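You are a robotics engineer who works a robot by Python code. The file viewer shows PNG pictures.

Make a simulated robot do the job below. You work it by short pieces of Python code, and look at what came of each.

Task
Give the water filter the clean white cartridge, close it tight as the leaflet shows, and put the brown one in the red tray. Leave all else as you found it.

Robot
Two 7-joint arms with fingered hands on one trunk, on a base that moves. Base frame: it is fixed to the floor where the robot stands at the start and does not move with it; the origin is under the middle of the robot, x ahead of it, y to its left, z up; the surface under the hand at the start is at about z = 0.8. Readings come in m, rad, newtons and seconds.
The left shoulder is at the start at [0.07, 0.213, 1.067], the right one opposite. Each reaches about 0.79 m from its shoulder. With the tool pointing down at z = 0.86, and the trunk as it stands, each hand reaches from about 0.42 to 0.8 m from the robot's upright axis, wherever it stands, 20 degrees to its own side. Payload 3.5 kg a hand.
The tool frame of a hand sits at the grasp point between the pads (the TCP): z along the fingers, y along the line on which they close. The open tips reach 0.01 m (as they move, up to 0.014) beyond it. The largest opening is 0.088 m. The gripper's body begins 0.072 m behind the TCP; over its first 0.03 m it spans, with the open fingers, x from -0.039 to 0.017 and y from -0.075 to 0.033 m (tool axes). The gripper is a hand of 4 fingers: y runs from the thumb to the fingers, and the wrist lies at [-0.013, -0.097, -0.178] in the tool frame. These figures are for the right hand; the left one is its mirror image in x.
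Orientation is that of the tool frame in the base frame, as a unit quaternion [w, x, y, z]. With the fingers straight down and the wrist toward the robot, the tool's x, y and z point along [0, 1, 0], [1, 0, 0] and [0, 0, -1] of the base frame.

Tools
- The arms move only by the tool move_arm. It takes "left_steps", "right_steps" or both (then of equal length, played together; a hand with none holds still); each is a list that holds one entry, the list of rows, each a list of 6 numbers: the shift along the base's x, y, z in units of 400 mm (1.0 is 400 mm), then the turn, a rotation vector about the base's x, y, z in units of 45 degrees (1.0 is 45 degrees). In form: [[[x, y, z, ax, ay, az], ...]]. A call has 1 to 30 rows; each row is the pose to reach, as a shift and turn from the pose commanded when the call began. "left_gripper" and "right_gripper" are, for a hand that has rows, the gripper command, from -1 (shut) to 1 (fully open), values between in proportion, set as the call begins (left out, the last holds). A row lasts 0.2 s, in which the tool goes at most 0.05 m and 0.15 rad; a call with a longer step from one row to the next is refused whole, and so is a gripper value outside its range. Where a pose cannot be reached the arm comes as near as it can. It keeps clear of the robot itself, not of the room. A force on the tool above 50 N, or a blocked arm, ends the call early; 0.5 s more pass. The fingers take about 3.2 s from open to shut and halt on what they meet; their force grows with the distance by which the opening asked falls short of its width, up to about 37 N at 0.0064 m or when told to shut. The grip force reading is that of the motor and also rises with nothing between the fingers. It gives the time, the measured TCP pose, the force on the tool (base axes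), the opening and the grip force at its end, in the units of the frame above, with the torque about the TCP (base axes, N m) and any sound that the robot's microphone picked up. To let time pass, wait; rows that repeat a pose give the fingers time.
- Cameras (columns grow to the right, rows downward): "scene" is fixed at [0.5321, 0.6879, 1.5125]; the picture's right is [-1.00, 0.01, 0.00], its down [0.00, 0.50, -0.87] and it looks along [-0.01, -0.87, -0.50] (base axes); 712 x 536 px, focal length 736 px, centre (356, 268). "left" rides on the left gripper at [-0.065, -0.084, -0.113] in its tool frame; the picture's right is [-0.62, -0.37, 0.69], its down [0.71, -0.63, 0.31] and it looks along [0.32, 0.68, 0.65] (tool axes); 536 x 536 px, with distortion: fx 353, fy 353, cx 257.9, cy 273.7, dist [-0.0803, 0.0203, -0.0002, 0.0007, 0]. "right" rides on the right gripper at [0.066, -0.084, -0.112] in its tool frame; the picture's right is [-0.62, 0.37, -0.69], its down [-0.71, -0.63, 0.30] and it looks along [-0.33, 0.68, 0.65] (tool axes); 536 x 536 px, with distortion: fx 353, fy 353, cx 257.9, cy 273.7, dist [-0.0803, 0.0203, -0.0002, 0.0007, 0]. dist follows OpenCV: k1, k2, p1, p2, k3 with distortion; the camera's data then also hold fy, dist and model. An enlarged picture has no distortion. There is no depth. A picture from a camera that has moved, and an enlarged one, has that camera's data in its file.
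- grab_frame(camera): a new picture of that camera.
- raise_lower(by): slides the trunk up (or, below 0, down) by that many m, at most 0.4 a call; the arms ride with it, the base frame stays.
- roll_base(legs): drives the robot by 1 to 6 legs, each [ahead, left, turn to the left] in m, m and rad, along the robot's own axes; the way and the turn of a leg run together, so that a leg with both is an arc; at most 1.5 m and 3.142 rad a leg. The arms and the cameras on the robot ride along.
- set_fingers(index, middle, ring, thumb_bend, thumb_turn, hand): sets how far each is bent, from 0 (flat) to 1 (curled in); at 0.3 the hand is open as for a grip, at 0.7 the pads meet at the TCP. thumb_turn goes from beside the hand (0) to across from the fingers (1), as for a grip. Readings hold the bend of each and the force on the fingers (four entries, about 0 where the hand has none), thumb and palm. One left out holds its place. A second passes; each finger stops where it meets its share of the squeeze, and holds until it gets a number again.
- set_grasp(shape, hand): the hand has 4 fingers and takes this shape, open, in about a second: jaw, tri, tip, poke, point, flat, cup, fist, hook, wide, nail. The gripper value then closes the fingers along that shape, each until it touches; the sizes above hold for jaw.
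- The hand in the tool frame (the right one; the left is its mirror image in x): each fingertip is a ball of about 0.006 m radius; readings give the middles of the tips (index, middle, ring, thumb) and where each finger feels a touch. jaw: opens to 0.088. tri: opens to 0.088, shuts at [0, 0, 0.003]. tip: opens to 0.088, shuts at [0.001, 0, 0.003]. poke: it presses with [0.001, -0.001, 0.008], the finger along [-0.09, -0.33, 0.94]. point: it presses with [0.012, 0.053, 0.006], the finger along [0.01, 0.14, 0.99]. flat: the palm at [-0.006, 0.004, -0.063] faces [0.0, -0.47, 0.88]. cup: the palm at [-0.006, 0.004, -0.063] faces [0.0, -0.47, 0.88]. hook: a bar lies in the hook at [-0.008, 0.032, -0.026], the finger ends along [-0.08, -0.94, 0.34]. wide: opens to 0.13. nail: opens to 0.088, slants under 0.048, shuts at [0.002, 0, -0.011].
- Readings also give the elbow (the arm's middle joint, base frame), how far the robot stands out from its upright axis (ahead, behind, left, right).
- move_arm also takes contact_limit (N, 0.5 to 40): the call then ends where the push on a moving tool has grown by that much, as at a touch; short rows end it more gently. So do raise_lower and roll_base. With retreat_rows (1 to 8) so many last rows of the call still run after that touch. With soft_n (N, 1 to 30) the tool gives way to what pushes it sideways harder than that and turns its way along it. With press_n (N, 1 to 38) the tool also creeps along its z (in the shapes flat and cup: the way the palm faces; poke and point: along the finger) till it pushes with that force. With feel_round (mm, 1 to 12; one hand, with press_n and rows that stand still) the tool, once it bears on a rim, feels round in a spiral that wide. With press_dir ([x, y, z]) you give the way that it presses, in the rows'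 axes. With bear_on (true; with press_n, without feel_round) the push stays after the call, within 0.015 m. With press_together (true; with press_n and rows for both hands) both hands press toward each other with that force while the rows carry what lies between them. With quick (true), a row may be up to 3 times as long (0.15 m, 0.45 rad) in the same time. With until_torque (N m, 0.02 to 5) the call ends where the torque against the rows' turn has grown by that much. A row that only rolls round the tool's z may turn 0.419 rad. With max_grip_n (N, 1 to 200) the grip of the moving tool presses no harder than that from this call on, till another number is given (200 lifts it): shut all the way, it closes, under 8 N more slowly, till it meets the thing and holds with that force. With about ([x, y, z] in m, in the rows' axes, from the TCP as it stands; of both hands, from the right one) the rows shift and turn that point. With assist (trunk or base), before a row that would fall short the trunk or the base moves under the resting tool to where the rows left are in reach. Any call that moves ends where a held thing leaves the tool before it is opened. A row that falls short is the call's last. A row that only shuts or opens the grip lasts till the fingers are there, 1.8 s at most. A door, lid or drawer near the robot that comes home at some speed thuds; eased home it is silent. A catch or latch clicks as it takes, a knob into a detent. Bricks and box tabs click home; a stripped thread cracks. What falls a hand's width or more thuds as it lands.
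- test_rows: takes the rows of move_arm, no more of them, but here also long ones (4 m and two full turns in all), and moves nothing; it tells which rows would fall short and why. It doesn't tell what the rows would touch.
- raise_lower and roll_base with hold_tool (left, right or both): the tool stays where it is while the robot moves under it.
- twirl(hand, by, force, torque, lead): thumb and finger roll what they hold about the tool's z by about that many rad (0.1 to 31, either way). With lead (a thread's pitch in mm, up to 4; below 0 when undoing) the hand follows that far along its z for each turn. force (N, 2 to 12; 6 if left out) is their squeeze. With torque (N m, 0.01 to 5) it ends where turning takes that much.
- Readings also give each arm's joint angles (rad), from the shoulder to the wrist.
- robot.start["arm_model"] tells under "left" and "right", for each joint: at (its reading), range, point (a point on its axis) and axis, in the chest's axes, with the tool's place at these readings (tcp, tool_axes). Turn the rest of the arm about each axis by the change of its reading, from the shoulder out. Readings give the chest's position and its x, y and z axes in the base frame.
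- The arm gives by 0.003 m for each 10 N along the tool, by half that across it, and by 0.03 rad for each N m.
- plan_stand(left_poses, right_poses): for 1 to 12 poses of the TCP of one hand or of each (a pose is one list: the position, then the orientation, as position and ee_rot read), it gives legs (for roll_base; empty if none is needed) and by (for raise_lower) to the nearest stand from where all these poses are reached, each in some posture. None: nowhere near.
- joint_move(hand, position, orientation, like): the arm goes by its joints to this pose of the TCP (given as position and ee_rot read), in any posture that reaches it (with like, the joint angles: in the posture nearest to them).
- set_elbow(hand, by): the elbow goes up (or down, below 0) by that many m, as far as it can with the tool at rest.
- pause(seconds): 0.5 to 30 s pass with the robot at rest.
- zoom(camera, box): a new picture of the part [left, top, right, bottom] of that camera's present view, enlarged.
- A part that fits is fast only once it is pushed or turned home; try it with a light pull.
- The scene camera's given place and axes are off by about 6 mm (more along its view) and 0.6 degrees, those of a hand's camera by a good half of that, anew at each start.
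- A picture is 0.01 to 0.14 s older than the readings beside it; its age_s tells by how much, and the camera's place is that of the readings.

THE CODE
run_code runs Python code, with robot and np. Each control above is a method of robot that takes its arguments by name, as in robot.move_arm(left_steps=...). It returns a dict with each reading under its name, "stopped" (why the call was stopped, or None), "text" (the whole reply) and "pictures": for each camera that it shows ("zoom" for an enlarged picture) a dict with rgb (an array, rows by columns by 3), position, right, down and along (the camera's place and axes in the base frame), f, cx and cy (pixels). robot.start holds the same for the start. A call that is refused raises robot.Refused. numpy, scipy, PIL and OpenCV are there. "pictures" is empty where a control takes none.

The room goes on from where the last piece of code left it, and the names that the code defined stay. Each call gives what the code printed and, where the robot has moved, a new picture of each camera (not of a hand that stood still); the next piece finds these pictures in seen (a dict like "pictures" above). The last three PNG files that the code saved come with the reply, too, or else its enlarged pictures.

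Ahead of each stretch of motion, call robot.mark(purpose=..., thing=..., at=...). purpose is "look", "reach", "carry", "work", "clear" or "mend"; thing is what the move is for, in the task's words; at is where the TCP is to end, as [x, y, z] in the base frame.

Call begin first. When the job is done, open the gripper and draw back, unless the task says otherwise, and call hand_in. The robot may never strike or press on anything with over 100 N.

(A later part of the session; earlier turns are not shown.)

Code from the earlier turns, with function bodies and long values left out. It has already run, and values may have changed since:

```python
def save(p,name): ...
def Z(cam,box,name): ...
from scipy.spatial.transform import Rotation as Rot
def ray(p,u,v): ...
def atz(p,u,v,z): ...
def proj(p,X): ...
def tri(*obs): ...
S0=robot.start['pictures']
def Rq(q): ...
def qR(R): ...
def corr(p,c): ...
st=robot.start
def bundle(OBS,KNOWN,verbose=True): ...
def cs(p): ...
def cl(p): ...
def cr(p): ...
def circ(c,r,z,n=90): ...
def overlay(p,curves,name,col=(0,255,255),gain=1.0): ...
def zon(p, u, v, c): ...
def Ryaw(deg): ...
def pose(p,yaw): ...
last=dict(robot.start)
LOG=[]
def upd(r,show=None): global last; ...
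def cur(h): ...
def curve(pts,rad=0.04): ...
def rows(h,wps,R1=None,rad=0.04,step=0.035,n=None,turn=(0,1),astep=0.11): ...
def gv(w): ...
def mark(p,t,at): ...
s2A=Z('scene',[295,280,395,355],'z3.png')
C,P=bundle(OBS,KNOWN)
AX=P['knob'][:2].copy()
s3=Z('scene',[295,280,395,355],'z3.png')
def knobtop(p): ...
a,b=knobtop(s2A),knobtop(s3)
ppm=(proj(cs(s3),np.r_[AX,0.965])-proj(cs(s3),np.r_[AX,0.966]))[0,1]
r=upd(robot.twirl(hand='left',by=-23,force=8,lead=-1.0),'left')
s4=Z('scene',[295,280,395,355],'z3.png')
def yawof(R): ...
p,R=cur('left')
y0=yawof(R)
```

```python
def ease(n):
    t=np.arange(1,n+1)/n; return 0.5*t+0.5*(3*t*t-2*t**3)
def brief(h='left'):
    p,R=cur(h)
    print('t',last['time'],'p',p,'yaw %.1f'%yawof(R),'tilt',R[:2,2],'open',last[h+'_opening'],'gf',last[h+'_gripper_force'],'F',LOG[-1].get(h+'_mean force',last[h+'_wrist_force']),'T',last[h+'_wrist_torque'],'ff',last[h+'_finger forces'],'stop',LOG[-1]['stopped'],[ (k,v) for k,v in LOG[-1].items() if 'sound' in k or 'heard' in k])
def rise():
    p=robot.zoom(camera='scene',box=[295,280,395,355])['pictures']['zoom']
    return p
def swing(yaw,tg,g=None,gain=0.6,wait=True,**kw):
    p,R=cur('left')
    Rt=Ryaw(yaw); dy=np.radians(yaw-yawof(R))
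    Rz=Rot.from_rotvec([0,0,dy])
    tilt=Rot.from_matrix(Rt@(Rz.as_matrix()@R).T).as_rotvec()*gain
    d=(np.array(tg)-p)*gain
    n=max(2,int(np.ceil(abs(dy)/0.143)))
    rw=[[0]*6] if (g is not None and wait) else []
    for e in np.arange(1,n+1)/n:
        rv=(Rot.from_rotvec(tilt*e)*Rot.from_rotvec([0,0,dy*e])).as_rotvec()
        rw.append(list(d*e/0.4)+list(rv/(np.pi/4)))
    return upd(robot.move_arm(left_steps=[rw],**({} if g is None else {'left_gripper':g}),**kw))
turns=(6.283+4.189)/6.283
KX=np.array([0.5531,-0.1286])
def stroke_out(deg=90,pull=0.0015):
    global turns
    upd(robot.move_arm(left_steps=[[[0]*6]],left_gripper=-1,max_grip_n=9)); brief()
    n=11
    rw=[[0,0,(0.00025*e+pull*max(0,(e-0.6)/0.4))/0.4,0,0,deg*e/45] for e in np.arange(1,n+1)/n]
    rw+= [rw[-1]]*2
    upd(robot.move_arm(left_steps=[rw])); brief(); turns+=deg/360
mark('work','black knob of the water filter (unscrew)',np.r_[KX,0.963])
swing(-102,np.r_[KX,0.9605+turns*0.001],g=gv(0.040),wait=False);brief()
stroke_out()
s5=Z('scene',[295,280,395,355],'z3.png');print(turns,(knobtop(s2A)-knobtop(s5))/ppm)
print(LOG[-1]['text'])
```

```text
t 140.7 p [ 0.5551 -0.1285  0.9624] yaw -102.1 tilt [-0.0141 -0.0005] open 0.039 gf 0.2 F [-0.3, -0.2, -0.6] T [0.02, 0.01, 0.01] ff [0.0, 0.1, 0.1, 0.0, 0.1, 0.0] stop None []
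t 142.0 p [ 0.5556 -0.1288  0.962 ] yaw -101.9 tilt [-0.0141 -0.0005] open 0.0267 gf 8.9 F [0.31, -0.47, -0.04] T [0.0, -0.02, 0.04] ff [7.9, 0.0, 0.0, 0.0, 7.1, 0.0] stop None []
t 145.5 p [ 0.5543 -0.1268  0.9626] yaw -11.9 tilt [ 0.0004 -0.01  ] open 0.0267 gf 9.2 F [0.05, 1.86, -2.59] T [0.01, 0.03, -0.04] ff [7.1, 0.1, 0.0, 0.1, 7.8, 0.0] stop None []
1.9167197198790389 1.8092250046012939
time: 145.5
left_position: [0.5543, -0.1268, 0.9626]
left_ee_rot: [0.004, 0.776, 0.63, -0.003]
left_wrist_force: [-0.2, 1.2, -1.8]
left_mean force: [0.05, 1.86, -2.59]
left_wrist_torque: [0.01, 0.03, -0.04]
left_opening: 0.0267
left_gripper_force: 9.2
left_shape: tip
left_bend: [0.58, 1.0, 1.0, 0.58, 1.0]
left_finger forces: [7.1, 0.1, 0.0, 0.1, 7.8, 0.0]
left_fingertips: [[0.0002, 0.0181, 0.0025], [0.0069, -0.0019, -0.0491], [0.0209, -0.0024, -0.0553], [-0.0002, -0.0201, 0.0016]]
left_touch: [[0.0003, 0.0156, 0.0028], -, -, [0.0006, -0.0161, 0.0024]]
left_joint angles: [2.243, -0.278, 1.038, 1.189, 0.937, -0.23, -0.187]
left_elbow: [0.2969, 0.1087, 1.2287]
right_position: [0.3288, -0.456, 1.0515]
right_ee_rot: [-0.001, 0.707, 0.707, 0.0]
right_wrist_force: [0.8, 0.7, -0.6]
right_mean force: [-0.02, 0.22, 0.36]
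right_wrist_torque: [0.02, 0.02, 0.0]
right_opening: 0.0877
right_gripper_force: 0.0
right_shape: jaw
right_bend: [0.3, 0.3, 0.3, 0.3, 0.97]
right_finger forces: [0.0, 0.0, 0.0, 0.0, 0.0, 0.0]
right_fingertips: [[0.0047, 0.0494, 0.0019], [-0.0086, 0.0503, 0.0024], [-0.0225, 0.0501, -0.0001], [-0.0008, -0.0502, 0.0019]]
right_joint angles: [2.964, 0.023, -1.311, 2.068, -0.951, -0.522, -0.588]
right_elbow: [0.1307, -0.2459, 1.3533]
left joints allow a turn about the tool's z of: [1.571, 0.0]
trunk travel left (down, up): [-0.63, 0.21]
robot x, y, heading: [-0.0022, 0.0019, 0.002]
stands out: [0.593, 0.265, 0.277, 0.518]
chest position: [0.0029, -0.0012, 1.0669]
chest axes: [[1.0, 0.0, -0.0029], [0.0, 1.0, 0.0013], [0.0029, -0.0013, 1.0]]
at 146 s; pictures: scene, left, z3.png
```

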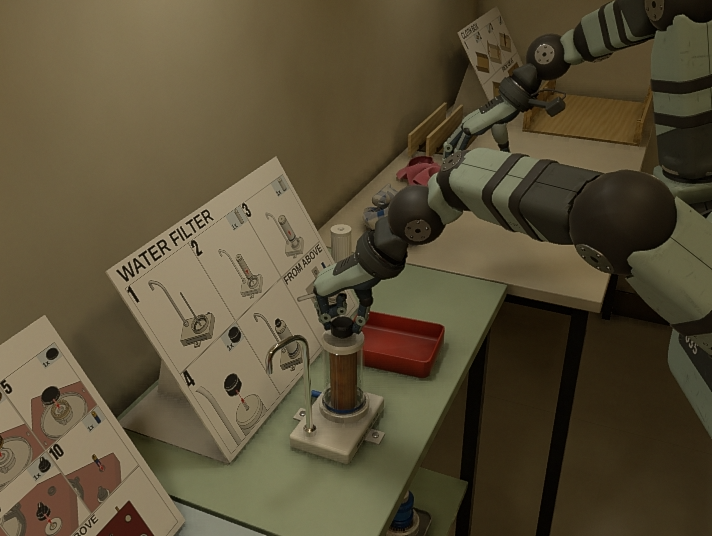

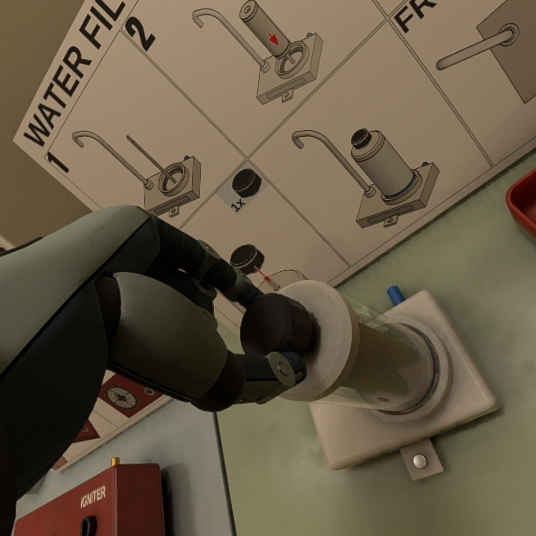

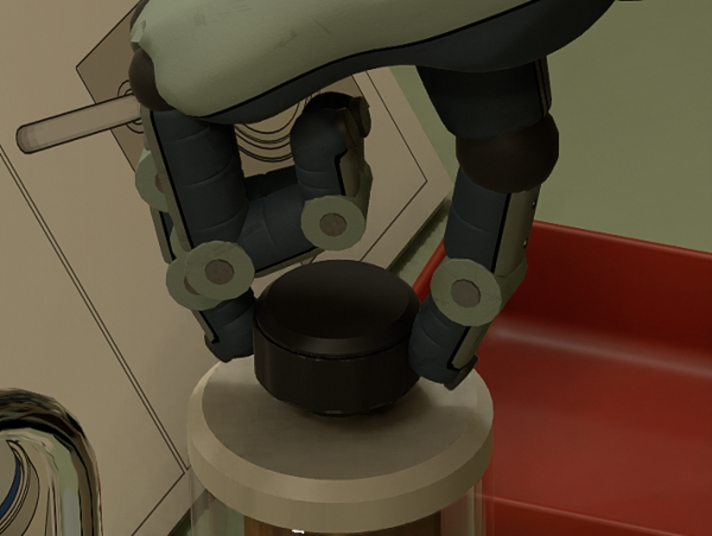

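```python
def back(deg,dz,dxy=(0,0),w=0.037):
    n=11
    rw=[[0]*6]+[[dxy[0]*e/0.4,dxy[1]*e/0.4,dz*e/0.4,0,0,deg*e/45] for e in np.arange(1,n+1)/n]
    t=robot.test_rows(left_steps=[[rw[-1],[0]*6]])['text'].split('\n')[0]
    if 'every row' not in t: print(t); return False
    upd(robot.move_arm(left_steps=[rw],left_gripper=gv(w))); brief(); return LOG[-1]['stopped'] is None
def unscrew(k,dxy=(0,0)):
    for i in range(k):
        mark('work','black knob of the water filter (unscrew)',np.r_[KX,0.961+turns*0.001])
        if not back(-90,-0.0015,dxy if i==0 else (0,0)): return
        stroke_out()
        h=(knobtop(s2A)-knobtop(rise()))/ppm; fz=LOG[-1].get('left_mean force',[0,0,0])[2]
        print('== turns %.2f rise %.2f fz %.2f'%(turns,h,fz))
        if LOG[-1]['stopped'] or fz>-1.2 or abs(h-(turns-0.1))>0.35: print('check'); return
unscrew(6,(-0.0007,0))
s5=Z('scene',[295,280,395,355],'z3.png')
```

```text
t 149.2 p [ 0.554  -0.1287  0.9611] yaw -101.9 tilt [-0.0084 -0.0031] open 0.0368 gf 0.1 F [-0.7, 0.4, -0.5] T [-0.01, 0.04, 0.03] ff [0.0, 0.1, 0.0, 0.1, 0.0, 0.0] stop None []
t 150.7 p [ 0.5542 -0.1287  0.961 ] yaw -101.8 tilt [-0.0121 -0.0008] open 0.0285 gf 9.3 F [0.18, 0.21, -0.08] T [-0.01, 0.05, 0.06] ff [7.1, 0.0, 0.0, 0.1, 7.7, 0.1] stop None []
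t 153.5 p [ 0.5533 -0.1279  0.9625] yaw -11.6 tilt [ 0.0007 -0.0072] open 0.0269 gf 8.9 F [-0.66, 1.53, -2.97] T [-0.01, 0.01, -0.03] ff [7.0, 0.0, 0.0, 0.0, 7.9, 0.0] stop None []
== turns 2.17 rise 2.05 fz -2.97
t 157.1 p [ 0.5545 -0.13    0.9629] yaw -102.1 tilt [-0.008   0.0008] open 0.0376 gf 0.1 F [-0.1, 0.0, 1.0] T [0.02, -0.01, -0.02] ff [0.0, 0.1, 0.0, 0.0, 0.1, 0.0] stop None []
t 159.2 p [ 0.554  -0.129   0.9626] yaw -101.8 tilt [-0.006   0.0006] open 0.0285 gf 9.0 F [0.24, 0.47, -0.02] T [0.01, -0.02, 0.01] ff [7.2, 0.1, 0.0, 0.0, 8.3, 0.1] stop None []
t 162.0 p [ 0.5524 -0.1287  0.9636] yaw -11.8 tilt [-0.0014 -0.0141] open 0.0286 gf 9.2 F [1.65, 1.84, -0.38] T [0.0, -0.01, 0.0] ff [8.3, 0.0, 0.0, 0.0, 7.0, 0.0] stop None []
== turns 2.42 rise 2.27 fz -0.38
check
at 162 s; pictures: scene, z3.png
```

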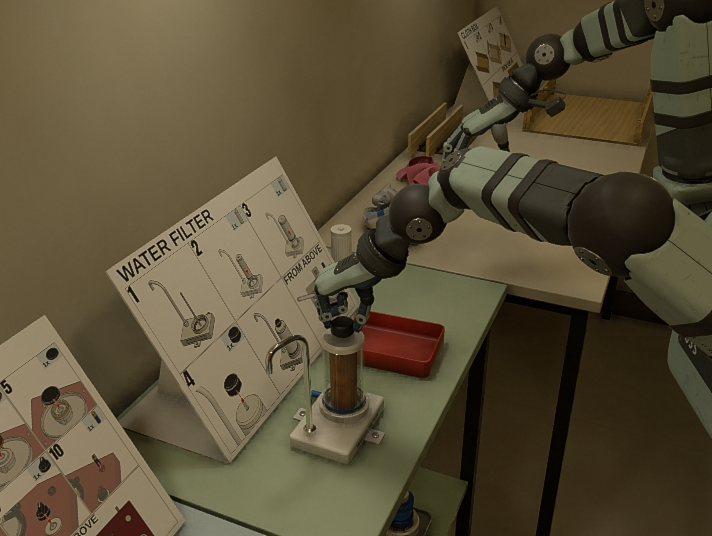

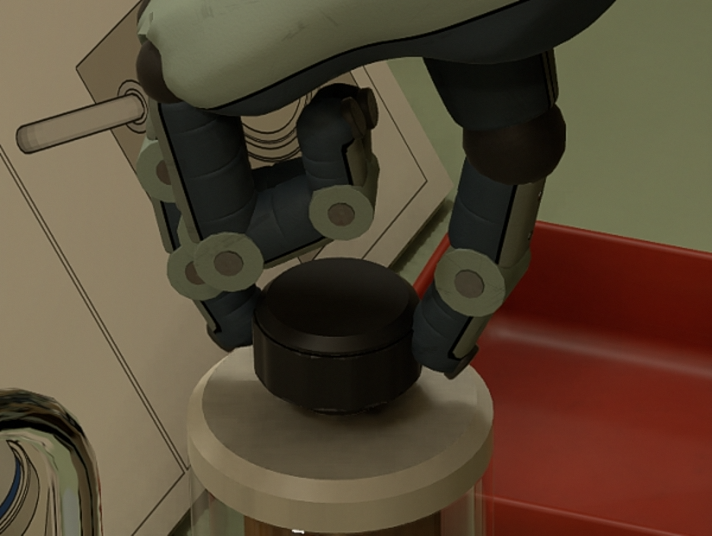

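```python
hprev=2.27
def isfree(exp):
    for j in range(4):
        h=(knobtop(s2A)-knobtop(rise()))/ppm; fz=LOG[-1].get('left_mean force',[0,0,0])[2]
        print('== turns %.2f rise %.2f fz %.2f'%(turns,h,fz))
        if LOG[-1]['stopped'] or abs(h-exp)>0.45: return True,h
        if fz<-1.6: return False,h
        if j==3: return True,h
        upd(robot.move_arm(left_steps=[[[0,0,0.001/0.4,0,0,0]]*3]));brief(); EX[0]+=0.001
EX=[-0.0005]
def unscrew(k):
    global hprev
    for i in range(k):
        mark('work','black knob of the water filter (unscrew)',np.r_[KX,0.961+turns*0.001])
        if not back(-90,-0.002-EX[0]): return
        EX[0]=0
        stroke_out(pull=0.002)
        zg=LOG[-2]['left_position'][2]; EX[0]+=0.4*(zg-(0.9598+hprev*0.001))
        f,h=isfree(hprev+0.24)
        if f: print('check'); return
        hprev=h
f,h=isfree(hprev)
if not f: unscrew(6)
s5=Z('scene',[295,280,395,355],'z3.png')
```

```text
== turns 2.42 rise 2.27 fz -0.38
t 162.7 p [ 0.5524 -0.1289  0.9636] yaw -11.8 tilt [-0.0014 -0.0141] open 0.0286 gf 8.5 F [1.66, 2.31, -1.01] T [-0.01, -0.04, -0.03] ff [8.2, 0.0, 0.1, 0.1, 7.0, 0.1] stop None []
== turns 2.42 rise 2.27 fz -1.01
t 163.4 p [ 0.5539 -0.128   0.9633] yaw -11.9 tilt [-0.0015 -0.0141] open 0.0287 gf 9.3 F [1.52, 1.72, -2.99] T [0.03, -0.01, 0.01] ff [8.1, 0.0, 0.0, 0.1, 6.5, 0.0] stop None []
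== turns 2.42 rise 2.28 fz -2.99
t 167.6 p [ 0.5533 -0.1286  0.9612] yaw -101.9 tilt [-0.0121 -0.0007] open 0.0361 gf 0.0 F [-0.2, 0.0, -1.0] T [0.0, 0.01, 0.02] ff [0.0, 0.1, 0.0, 0.1, 0.1, 0.0] stop None []
t 168.9 p [ 0.5534 -0.1285  0.9612] yaw -101.8 tilt [-0.0121 -0.0008] open 0.0272 gf 9.3 F [0.19, 0.32, -0.03] T [0.0, -0.03, -0.02] ff [7.3, 0.1, 0.0, 0.0, 7.4, 0.0] stop None []
t 171.7 p [ 0.5523 -0.1288  0.962 ] yaw -11.9 tilt [ 0.0073 -0.0121] open 0.0272 gf 9.3 F [2.93, 0.08, -2.89] T [0.01, -0.02, -0.01] ff [9.3, 0.0, 0.1, 0.0, 6.6, 0.0] stop None []
== turns 2.67 rise 2.51 fz -2.89
t 176.1 p [ 0.5533 -0.1264  0.9622] yaw -102.1 tilt [-0.0121 -0.0007] open 0.0365 gf 0.0 F [0.5, -0.1, -0.6] T [0.0, 0.01, -0.01] ff [0.0, 0.1, 0.1, 0.0, 0.1, 0.0] stop None []
t 177.5 p [ 0.5534 -0.1268  0.9618] yaw -102.1 tilt [-0.0121 -0.0007] open 0.0281 gf 9.3 F [-0.16, -0.83, -0.19] T [-0.02, 0.0, -0.03] ff [8.6, 0.0, 0.0, 0.0, 7.5, 0.0] stop None []
t 180.3 p [ 0.5532 -0.1289  0.9641] yaw -12.0 tilt [ 0.0004 -0.01  ] open 0.0272 gf 9.3 F [1.79, 0.18, -4.4] T [0.02, -0.03, -0.01] ff [8.7, 0.0, 0.0, 0.0, 6.5, 0.0] stop None []
== turns 2.92 rise 2.79 fz -4.40
t 185.2 p [ 0.553  -0.128   0.9635] yaw -102.2 tilt [-0.0084 -0.0031] open 0.0367 gf 0.1 F [-1.3, 0.0, 0.5] T [0.01, -0.01, -0.03] ff [0.1, 0.0, 0.1, 0.1, 0.0, 0.1] stop None []
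t 186.5 p [ 0.5529 -0.128   0.9637] yaw -101.8 tilt [-0.0101 -0.001 ] open 0.0238 gf 9.4 F [0.07, -0.63, 0.13] T [0.0, -0.01, 0.02] ff [8.7, 0.1, 0.1, 0.1, 8.1, 0.1] stop None []
t 189.3 p [ 0.554  -0.1288  0.9642] yaw -12.1 tilt [-0.0024 -0.0097] open 0.0241 gf 8.5 F [-0.73, -0.98, -3.33] T [-0.01, -0.01, -0.03] ff [8.8, 0.0, 0.1, 0.0, 8.9, 0.1] stop None []
== turns 3.17 rise 3.04 fz -3.33
t 193.5 p [ 0.5545 -0.1283  0.9638] yaw -101.9 tilt [-0.0101 -0.0009] open 0.0347 gf 0.1 F [0.0, -0.1, -0.1] T [-0.01, 0.03, -0.01] ff [0.1, 0.0, 0.0, 0.0, 0.1, 0.1] stop None []
t 194.8 p [ 0.5551 -0.1281  0.9631] yaw -101.9 tilt [-0.0101 -0.0009] open 0.0255 gf 8.5 F [0.03, -0.3, 0.19] T [-0.04, 0.0, 0.0] ff [9.4, 0.0, 0.0, 0.1, 9.0, 0.1] stop None []
t 197.6 p [ 0.5528 -0.1279  0.9647] yaw -11.8 tilt [ 0.0032 -0.0103] open 0.0249 gf 8.8 F [1.17, 0.85, -4.62] T [0.0, -0.04, -0.04] ff [9.4, 0.0, 0.1, 0.0, 8.5, 0.0] stop None []
== turns 3.42 rise 3.34 fz -4.62
t 202.3 p [ 0.553  -0.129   0.9634] yaw -102.1 tilt [-0.0121 -0.0007] open 0.0357 gf 0.0 F [-0.3, -0.5, -0.4] T [0.02, 0.0, -0.04] ff [0.0, 0.0, 0.1, 0.0, 0.0, 0.0] stop None []
t 204.3 p [ 0.5532 -0.1289  0.9637] yaw -101.8 tilt [-0.0139  0.0014] open 0.0254 gf 8.9 F [-0.09, 0.73, 0.12] T [0.01, 0.01, 0.01] ff [8.3, 0.1, 0.0, 0.0, 10.1, 0.0] stop None []
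t 207.1 p [ 0.5523 -0.1282  0.9653] yaw -12.0 tilt [ 0.0032 -0.0103] open 0.0221 gf 8.8 F [1.9, 1.74, -1.94] T [-0.05, 0.01, -0.06] ff [10.5, 0.0, 0.1, 0.0, 8.2, 0.1] stop None []
== turns 3.67 rise 3.55 fz -1.94
t 210.8 p [ 0.5532 -0.1292  0.9639] yaw -102.2 tilt [-0.0082 -0.0011] open 0.0367 gf 0.0 F [-0.7, -0.9, -0.2] T [0.03, -0.01, -0.01] ff [0.0, 0.0, 0.0, 0.1, 0.0, 0.0] stop None []
t 212.1 p [ 0.5519 -0.1283  0.963 ] yaw -101.8 tilt [-0.008   0.0008] open 0.026 gf 9.1 F [0.01, 0.33, 0.12] T [0.0, -0.03, -0.01] ff [8.6, 0.1, 0.0, 0.0, 9.8, 0.0] stop None []
t 214.9 p [ 0.552  -0.1287  0.9632] yaw -11.9 tilt [-0.0012 -0.0112] open 0.0241 gf 9.0 F [0.68, 0.67, -4.5] T [-0.03, 0.0, 0.02] ff [8.6, 0.0, 0.0, 0.0, 8.8, 0.0] stop None []
== turns 3.92 rise 3.77 fz -4.50
at 215 s; pictures: scene, left, z3.png
```

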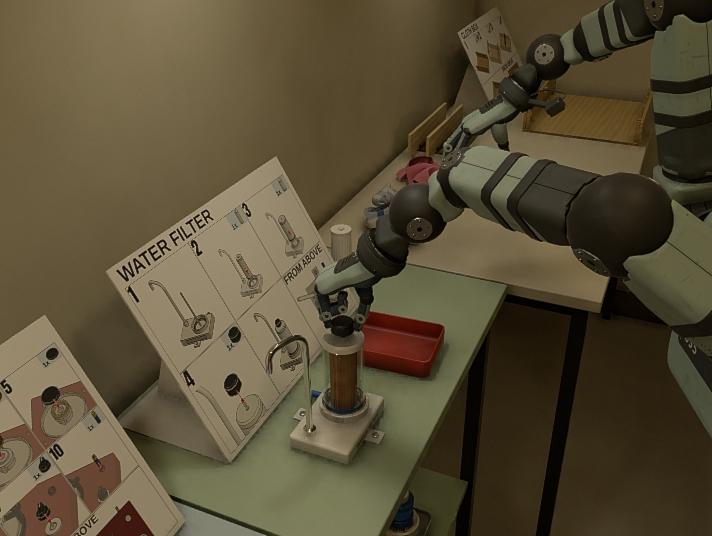

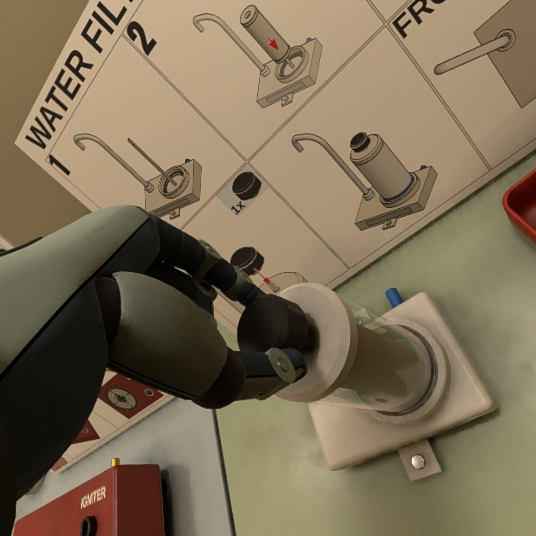

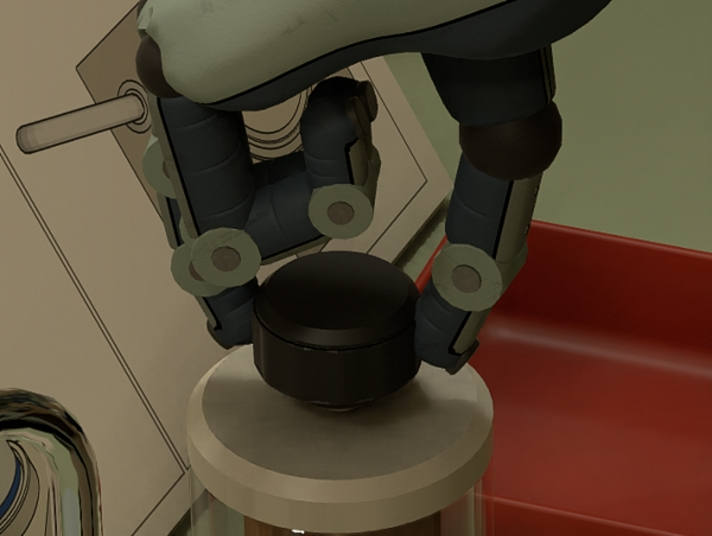

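```python
print(last['left_fingertips'],last.get('left_touch'))
def knobtop(p):
    g=p['rgb'].astype(float).mean(2)[:,332:348].mean(1)
    dark=np.median(g[285:300]); i=285
    while g[i]<dark+35: i-=1
    th=(dark+g[i-3:i+1].max())/2; i=285
    while g[i]<th: i-=1
    return i+(g[i]-th)/(g[i]-g[i+1])
print(knobtop(s2A),knobtop(s5))
unscrew(6)
s5=Z('scene',[295,280,395,355],'z3.png')
```

```text
[[0.0007, 0.0196, 0.0047], [0.0073, -0.0018, -0.0489], [0.0203, -0.0042, -0.0546], [-0.0002, -0.0177, 0.0026]] [[-0.0003, 0.0162, 0.0044], None, None, [-0.0014, -0.0153, 0.0033]]
267.3279736536226 250.5726614699332
t 219.8 p [ 0.5538 -0.1288  0.9641] yaw -102.3 tilt [-0.0104 -0.0029] open 0.0353 gf 0.0 F [0.3, 0.2, -0.2] T [-0.04, 0.01, 0.01] ff [0.0, 0.0, 0.0, 0.0, 0.0, 0.0] stop None []
t 221.7 p [ 0.5542 -0.1288  0.9639] yaw -102.1 tilt [-0.0124 -0.0027] open 0.0246 gf 9.3 F [-0.16, -0.91, 0.08] T [-0.02, 0.0, -0.02] ff [10.1, 0.0, 0.1, 0.0, 7.7, 0.0] stop None []
t 224.7 p [ 0.5527 -0.1289  0.9655] yaw -11.8 tilt [ 0.0029 -0.0131] open 0.0248 gf 9.1 F [1.5, 0.21, -0.03] T [0.01, 0.0, 0.04] ff [9.5, 0.0, 0.0, 0.1, 8.1, 0.1] stop None []
== turns 4.17 rise 6.65 fz -0.03
check
at 225 s; pictures: scene, z3.png
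```

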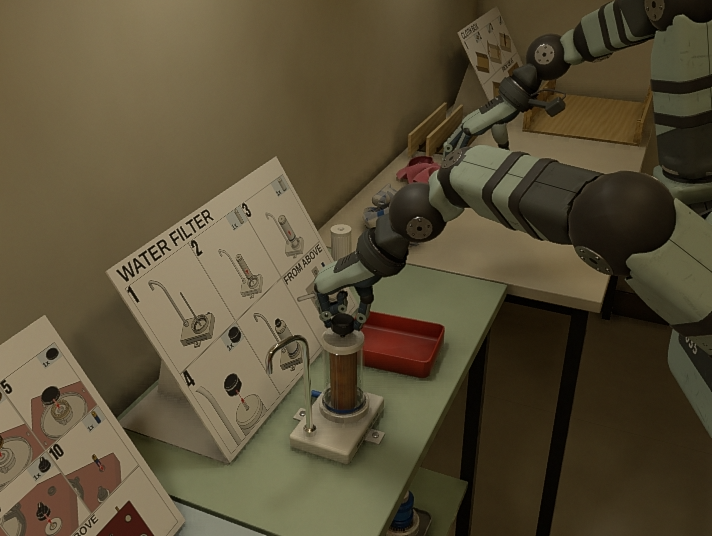

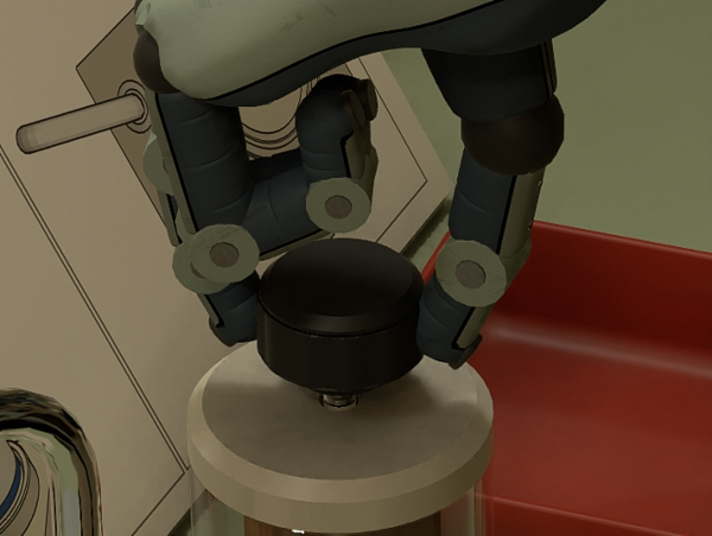

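```python
KN_p,KN_R=cur('left'); KN_tips=last['left_fingertips']
lref=Z('left',[200,250,360,410],'z1.png'); sref=s5
def rows2(h,wps,R1=None,rad=0.05,vmax=0.04,v0=0.012,v1=0.012,slow0=0.0,slow1=0.0,acc=0.009,turn=(0,1),lead=0):
    p0,R0=cur(h)
    cv_=curve([p0]+list(wps),rad); s=np.r_[0,np.cumsum(np.linalg.norm(np.diff(cv_,axis=0),axis=1))]; L=s[-1]
    rv=np.zeros(3) if R1 is None else Rot.from_matrix(R1@R0.T).as_rotvec()
    ss=np.linspace(0,L,2000)
    v=np.minimum(vmax,np.minimum(np.sqrt(v0**2+2*acc*np.maximum(0,ss-slow0)),np.sqrt(v1**2+2*acc*np.maximum(0,L-slow1-ss))))
    a=np.linalg.norm(rv)
    if a>1e-6:
        m=(ss/L>=turn[0])&(ss/L<=turn[1]); v[m]=np.minimum(v[m],0.13/a*L*(turn[1]-turn[0]))
    T=np.r_[0,np.cumsum(np.diff(ss)/v[1:])]; n=int(np.ceil(T[-1]))
    e=np.interp(np.arange(1,n+1)/n*T[-1],T,ss)/L
    Pp=np.stack([np.interp(e*L,s,cv_[:,k]) for k in range(3)],1)-p0
    f=np.clip((e-turn[0])/(turn[1]-turn[0]),0,1)
    return [[[0.]*6]*lead+np.c_[Pp/0.4,f[:,None]*rv/(np.pi/4)].tolist()]
def pad(a,b):
    n=max(len(a[0]),len(b[0])); return [a[0]+[a[0][-1]]*(n-len(a[0]))],[b[0]+[b[0][-1]]*(n-len(b[0]))]
def camat(h,p,R):
    p0=S0[h]; P0=np.array(st[h+'_position']);R0=Rq(st[h+'_ee_rot']);M=R@R0.T
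    q=dict(p0);q['position']=p+M@(p0['position']-P0)
    for k in('right','down','along'): q[k]=M@p0[k]
    return q
for pk,yw in (([0.46,0.12,1.03],-60),([0.46,0.12,1.0],-80),([0.45,0.10,0.98],-75),([0.45,0.10,0.98],-60),([0.45,0.10,0.98],-45)):
    print(pk,yw,proj(camat('left',np.array(pk),Ryaw(yw)),np.array([[*AX,0.83],[*AX,0.957],[*AX,1.07]])).round().tolist(),robot.test_rows(left_steps=rows2('left',[[*KX,1.04],pk],Ryaw(yw)))['text'].split('\n')[0])
```

```text
[0.46, 0.12, 1.03] -60 [[318.0, 188.0], [247.0, 133.0], [153.0, 60.0]] every row is in reach
[0.46, 0.12, 1.0] -80 [[257.0, 234.0], [175.0, 189.0], [68.0, 132.0]] every row is in reach
[0.45, 0.1, 0.98] -75 [[254.0, 229.0], [165.0, 180.0], [48.0, 116.0]] every row is in reach
[0.45, 0.1, 0.98] -60 [[288.0, 186.0], [202.0, 124.0], [86.0, 42.0]] every row is in reach
[0.45, 0.1, 0.98] -45 [[331.0, 147.0], [249.0, 69.0], [131.0, -39.0]] every row is in reach
at 225 s; pictures: scene, z1.png
```

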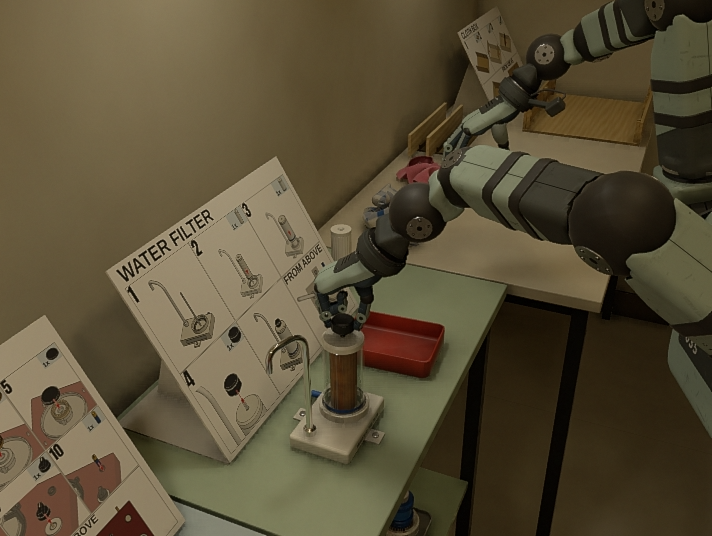

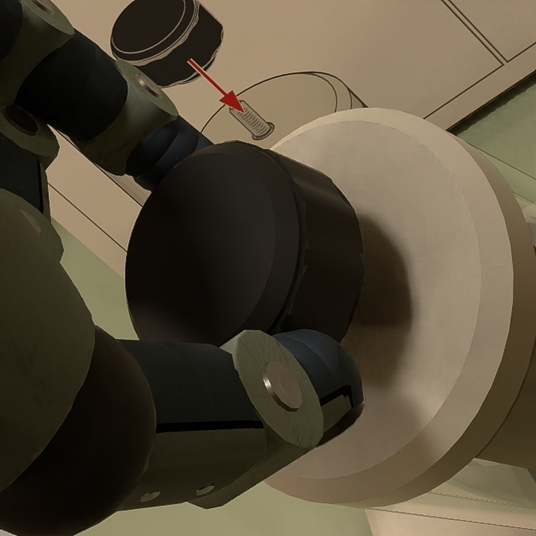

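```python
PARK=np.array([0.45,0.10,1.0])
mark('carry','black knob (lift off the rod and hold aside)',PARK)
p,_=cur('left')
lw=rows2('left',[[p[0]+0.001,p[1],1.025],PARK],Ryaw(-55),rad=0.035,v0=0.005,slow0=0.012,turn=(0.15,1))
print(len(lw[0]),robot.test_rows(left_steps=lw)['text'])
r=upd(robot.move_arm(left_steps=lw),'left')
mark('reach','housing of the water filter',[*AX,0.9345])
r=upd(robot.set_grasp(shape='tri',hand='right'),'right')
l6=Z('left',[200,250,360,410],'z1.png')
s6=Z('scene',[295,280,395,355],'z3.png')
```

```text
13 every row is in reach
left fingertips at the last pose, as now bent (base frame): [[0.461, 0.086, 0.997], [0.455, 0.106, 1.05], [0.466, 0.115, 1.056], [0.438, 0.116, 0.999]]
time: 228.3
left_position: [0.4488, 0.1008, 0.9981]
left_ee_rot: [-0.002, 0.953, 0.302, 0.003]
left_wrist_force: [-0.1, 0.3, 0.0]
left_wrist_torque: [-0.01, 0.02, 0.01]
left_opening: 0.0248
left_gripper_force: 8.8
left_shape: tip
left_bend: [0.59, 1.0, 1.0, 0.58, 1.0]
left_finger forces: [9.1, 0.0, 0.0, 0.0, 9.2, 0.0]
left_fingertips: [[0.0, 0.0175, 0.0034], [0.0072, -0.0015, -0.0498], [0.0211, -0.0032, -0.055], [0.001, -0.0198, 0.0014]]
left_touch: [[0.0003, 0.0141, 0.0027], -, -, [0.0006, -0.0163, 0.0019]]
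left_joint angles: [2.473, 0.759, 1.023, 2.049, 0.721, -0.358, -1.042]
left_elbow: [0.2224, 0.3987, 1.2399]
left joints allow a turn about the tool's z of: [2.793, -2.269]
robot x, y, heading: [-0.0022, 0.0019, 0.002]
chest position: [0.0012, -0.0003, 1.0654]
time: 229.2
right_position: [0.3297, -0.4566, 1.0514]
right_ee_rot: [-0.001, 0.707, 0.707, 0.0]
right_wrist_force: [-0.5, -0.7, -0.5]
right_wrist_torque: [-0.03, -0.02, -0.02]
right_opening: 0.0865
right_gripper_force: 0.0
right_shape: tri
right_bend: [0.31, 0.3, 0.91, 0.3, 0.97]
right_finger forces: [0.1, 0.0, 0.1, 0.0, 0.0, 0.1]
right_fingertips: [[0.0073, 0.0489, 0.0026], [-0.0073, 0.0499, 0.003], [-0.0209, -0.0064, -0.0419], [-0.0008, -0.0502, 0.0019]]
right_joint angles: [2.962, 0.026, -1.309, 2.065, -0.949, -0.524, -0.586]
right_elbow: [0.1311, -0.2517, 1.3561]
robot x, y, heading: [-0.0022, 0.0019, 0.002]
chest position: [0.0012, -0.0003, 1.0654]
at 229 s; pictures: scene, left, z1.png, z3.png
```

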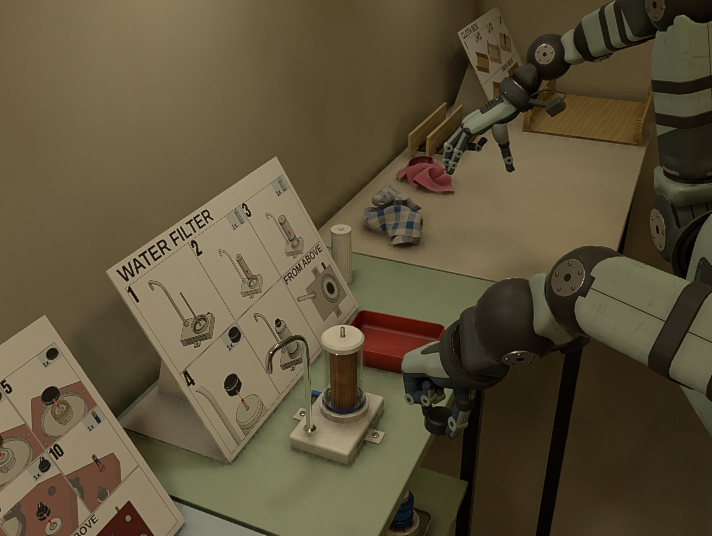

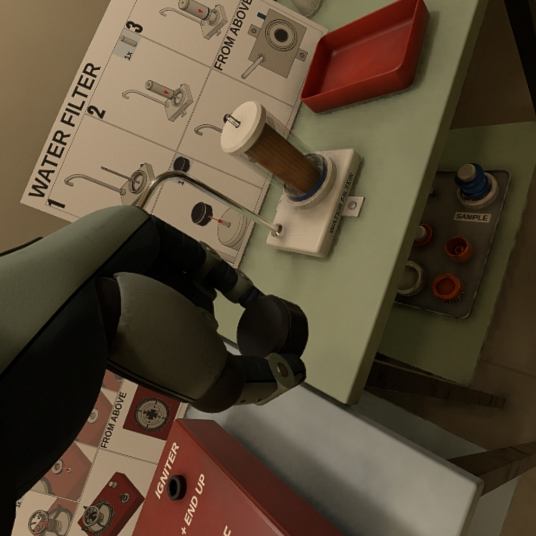

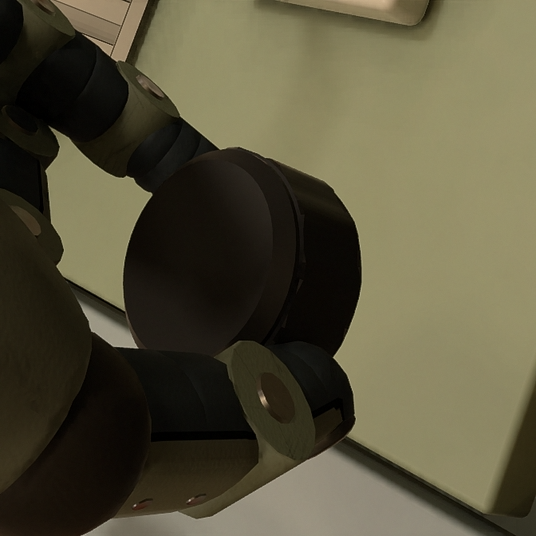

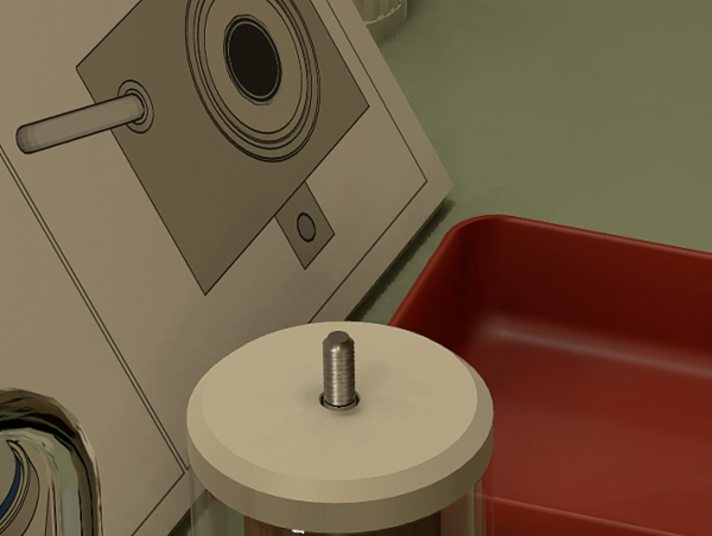

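```python
print('rod top',zon(cs(s6),338.5,336,AX),'cap hole',zon(cs(s6),340,400,AX))
W=P['white'][:2].copy(); HP=np.array([0.42,-0.44]); TR=np.array([0.470,-0.285])
def chain(h,L):
    p,R=cur(h); return robot.test_rows(**{h+'_steps':[[list((np.array(q)-p)/0.4)+list(Rot.from_matrix(Ryaw(y)@R.T).as_rotvec()/(np.pi/4)) for q,y in L]]})['text']
for yf in (-10,0,10):
    L=[([*AX,1.03],yf),([*AX,0.9345],yf),([*AX,1.10],yf),([*HP,1.08],-15),([*HP,0.912],-15),([*HP,1.02],-15),([*AX,1.02],yf),([*AX,0.92],yf),([*AX,1.09],yf),([*TR,1.08],-10),([*TR,0.903],-10),([*TR,0.98],-10),([*W,0.98],-25),([*W,0.90],-25),([*W,1.0],-25),([0.5,-0.42,1.08],-20),([*AX,1.08],yf)]
    print(yf,chain('right',L))
```

```text
rod top (np.float64(0.9593733633964361), np.float64(2.1841949625548996e-05)) cap hole (np.float64(0.9447565379907866), np.float64(5.992169513690706e-05))
-10 right hand would fall short: row 1, 2, 3, 4, 7 (row 1: the arm would meet the robot's body; short by 0.242 m and 0.105 rad; another posture of the arm reaches the last pose; with assist the robot looks for a place from which the rows are in reach)
right fingertips at the last pose, as now bent (base frame): [[0.6, -0.129, 1.078], [0.599, -0.143, 1.077], [0.541, -0.147, 1.121], [0.502, -0.119, 1.079]]
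0 right hand would fall short: row 1 (row 1: the arm would meet the robot's body; short by 0.231 m and 0.0 rad; another posture of the arm reaches the last pose; with assist the robot looks for a place from which the rows are in reach)
right fingertips at the last pose, as now bent (base frame): [[0.6, -0.12, 1.078], [0.601, -0.134, 1.077], [0.545, -0.148, 1.121], [0.501, -0.127, 1.079]]
10 right hand would fall short: row 1, 10 (row 1: the arm would meet the robot's body; short by 0.21 m and 0.087 rad; another posture of the arm reaches the last pose; with assist the robot looks for a place from which the rows are in reach)
right fingertips at the last pose, as now bent (base frame): [[0.598, -0.112, 1.078], [0.601, -0.126, 1.077], [0.549, -0.149, 1.121], [0.502, -0.136, 1.079]]
at 229 s; pictures: scene
```

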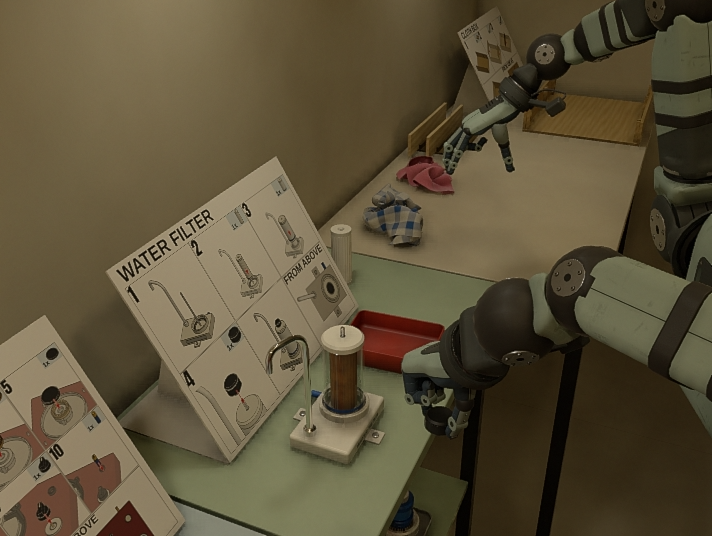

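```python
for yf,yh,yt,yw in ((20,-10,5,-20),(20,0,10,-10),(20,20,20,0),(25,10,20,0),(15,15,15,0)):
    L=[([*AX,1.03],yf),([*AX,0.9345],yf),([*AX,1.10],yf),([*HP,1.04],yh),([*HP,0.912],yh),([*HP,1.0],yh),([*AX,1.02],yf),([*AX,0.92],yf),([*AX,1.09],yf),([*TR,1.05],yt),([*TR,0.903],yt),([*TR,0.98],yt),([*W,0.98],yw),([*W,0.90],yw),([*W,1.0],yw),([0.5,-0.42,1.08],yw),([*AX,1.08],yf)]
    print(yf,yh,yt,yw,chain('right',L).split('\n')[0])
```

```text
20 -10 5 -20 every row is in reach
20 0 10 -10 every row is in reach
20 20 20 0 every row is in reach
25 10 20 0 every row is in reach
15 15 15 0 every row is in reach
at 229 s; pictures: scene
```

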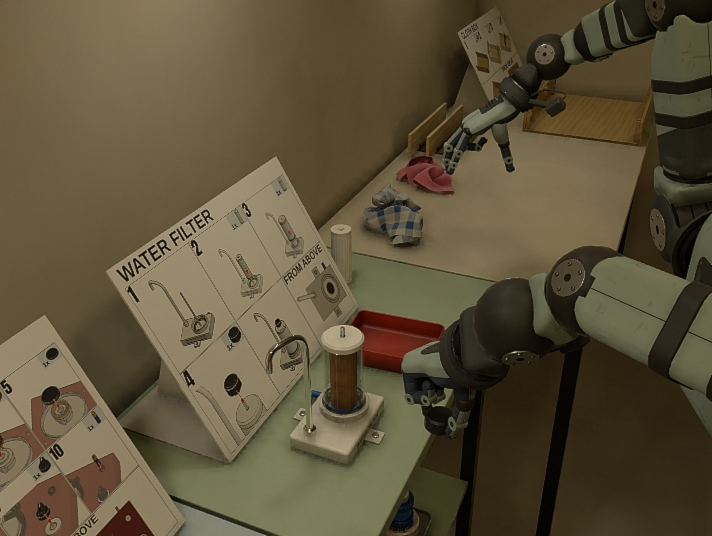

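```python
def go(h,rw,g=None,show=False,**kw):
    t=robot.test_rows(**{h+'_steps':rw})['text'].split('\n')[0]
    if 'every row' not in t: raise Exception(t)
    a={h+'_steps':rw}
    if g is not None: a[h+'_gripper']=g
    r=upd(robot.move_arm(**a,**kw),h if show else None)
    if not show: brief(h)
    for l in r['text'].split('\n'):
        if not l.startswith(('left_','right_','time','trunk','robot x','stands','chest','left joints','right joints')): print('  >>',l)
    return r
YF=15
mark('reach','housing of the water filter',[*AX,0.9355])
r=go('right',rows2('right',[[*AX,1.03],[*AX,0.968]],Ryaw(YF),rad=0.06,turn=(0,0.7)),g=gv(0.078))
rpic=r['pictures']['right']
r7A=Z('right',[170,170,410,410],'z1.png')
r7B=Z('right',[200,0,536,280],'z2.png')
s7=Z('scene',[295,280,395,355],'z3.png')
print(last['right_fingertips'],last['right_joint angles'],last['right_elbow'])
```

```text
t 233.1 p [ 0.552  -0.1271  0.97  ] yaw 15.0 tilt [ 0.002 -0.004] open 0.078 gf 0.1 F [0.2, 0.2, 0.8] T [-0.01, 0.03, -0.03] ff [0.0, 0.0, 0.0, 0.0, 0.1, 0.0] stop None []
Traceback (most recent call last):
  File "code29", line 15, in <module>
    rpic=r['pictures']['right']
         ~~~~~~~~~~~~~^^^^^^^^^
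KeyError: 'right'
at 233 s; pictures: scene, right
```

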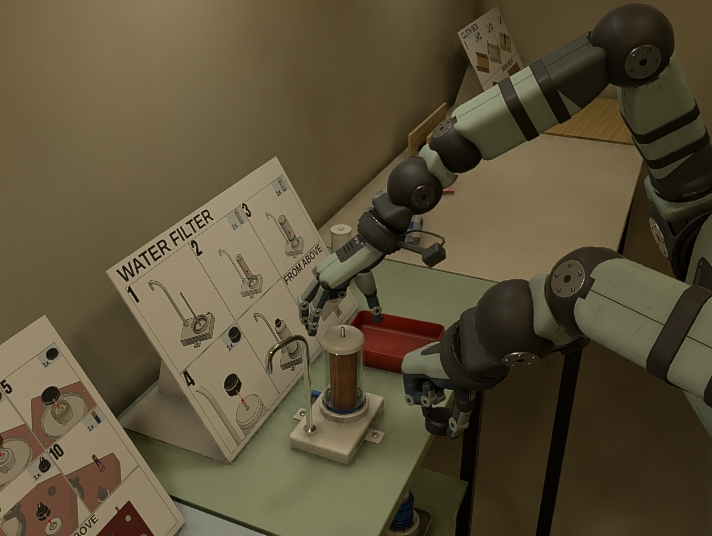

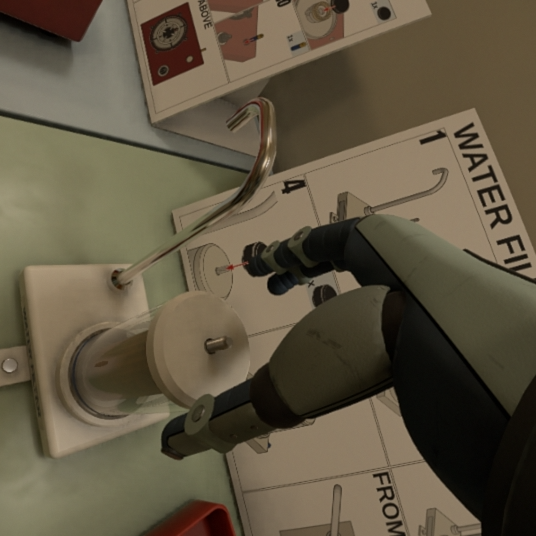

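```python
r7A=Z('right',[130,230,330,470],'z1.png')
r7B=Z('right',[160,90,480,290],'z2.png')
r7C=Z('right',[0,300,120,420],'z3.png')
s7=robot.zoom(camera='scene',box=[295,280,395,355])['pictures']['zoom']
print(last['right_fingertips'],last['right_joint angles'],last['right_elbow'])
ROD=np.r_[AX,0.9594]
p7,R7=cur('right');t7=[p7+R7@np.array(t) for t in last['right_fingertips']]
print(proj(cr(r7A),ROD),proj(cr(r7A),np.array(t7)),proj(cr(r7B),np.array([P['tl'],P['ml']])),proj(cr(r7C),P['screwF']))
```

```text
[[0.0073, 0.0453, 0.0027], [-0.0068, 0.0453, 0.0025], [-0.0211, -0.0059, -0.0477], [0.0004, -0.0462, 0.0034]] [2.707, -0.183, -0.049, 1.857, -0.284, -0.182, -0.017] [0.2165, -0.1602, 1.3173]
[[271.8992 241.0765]] [[346.4234  70.8117]
 [381.689  111.6457]
 [556.7689 283.0525]
 [172.7987 440.2958]] [[470.5919 170.0632]
 [237.6239 248.5554]] [[ 62.8475 283.2048]]
at 233 s; pictures: z1.png, z2.png, z3.png
```

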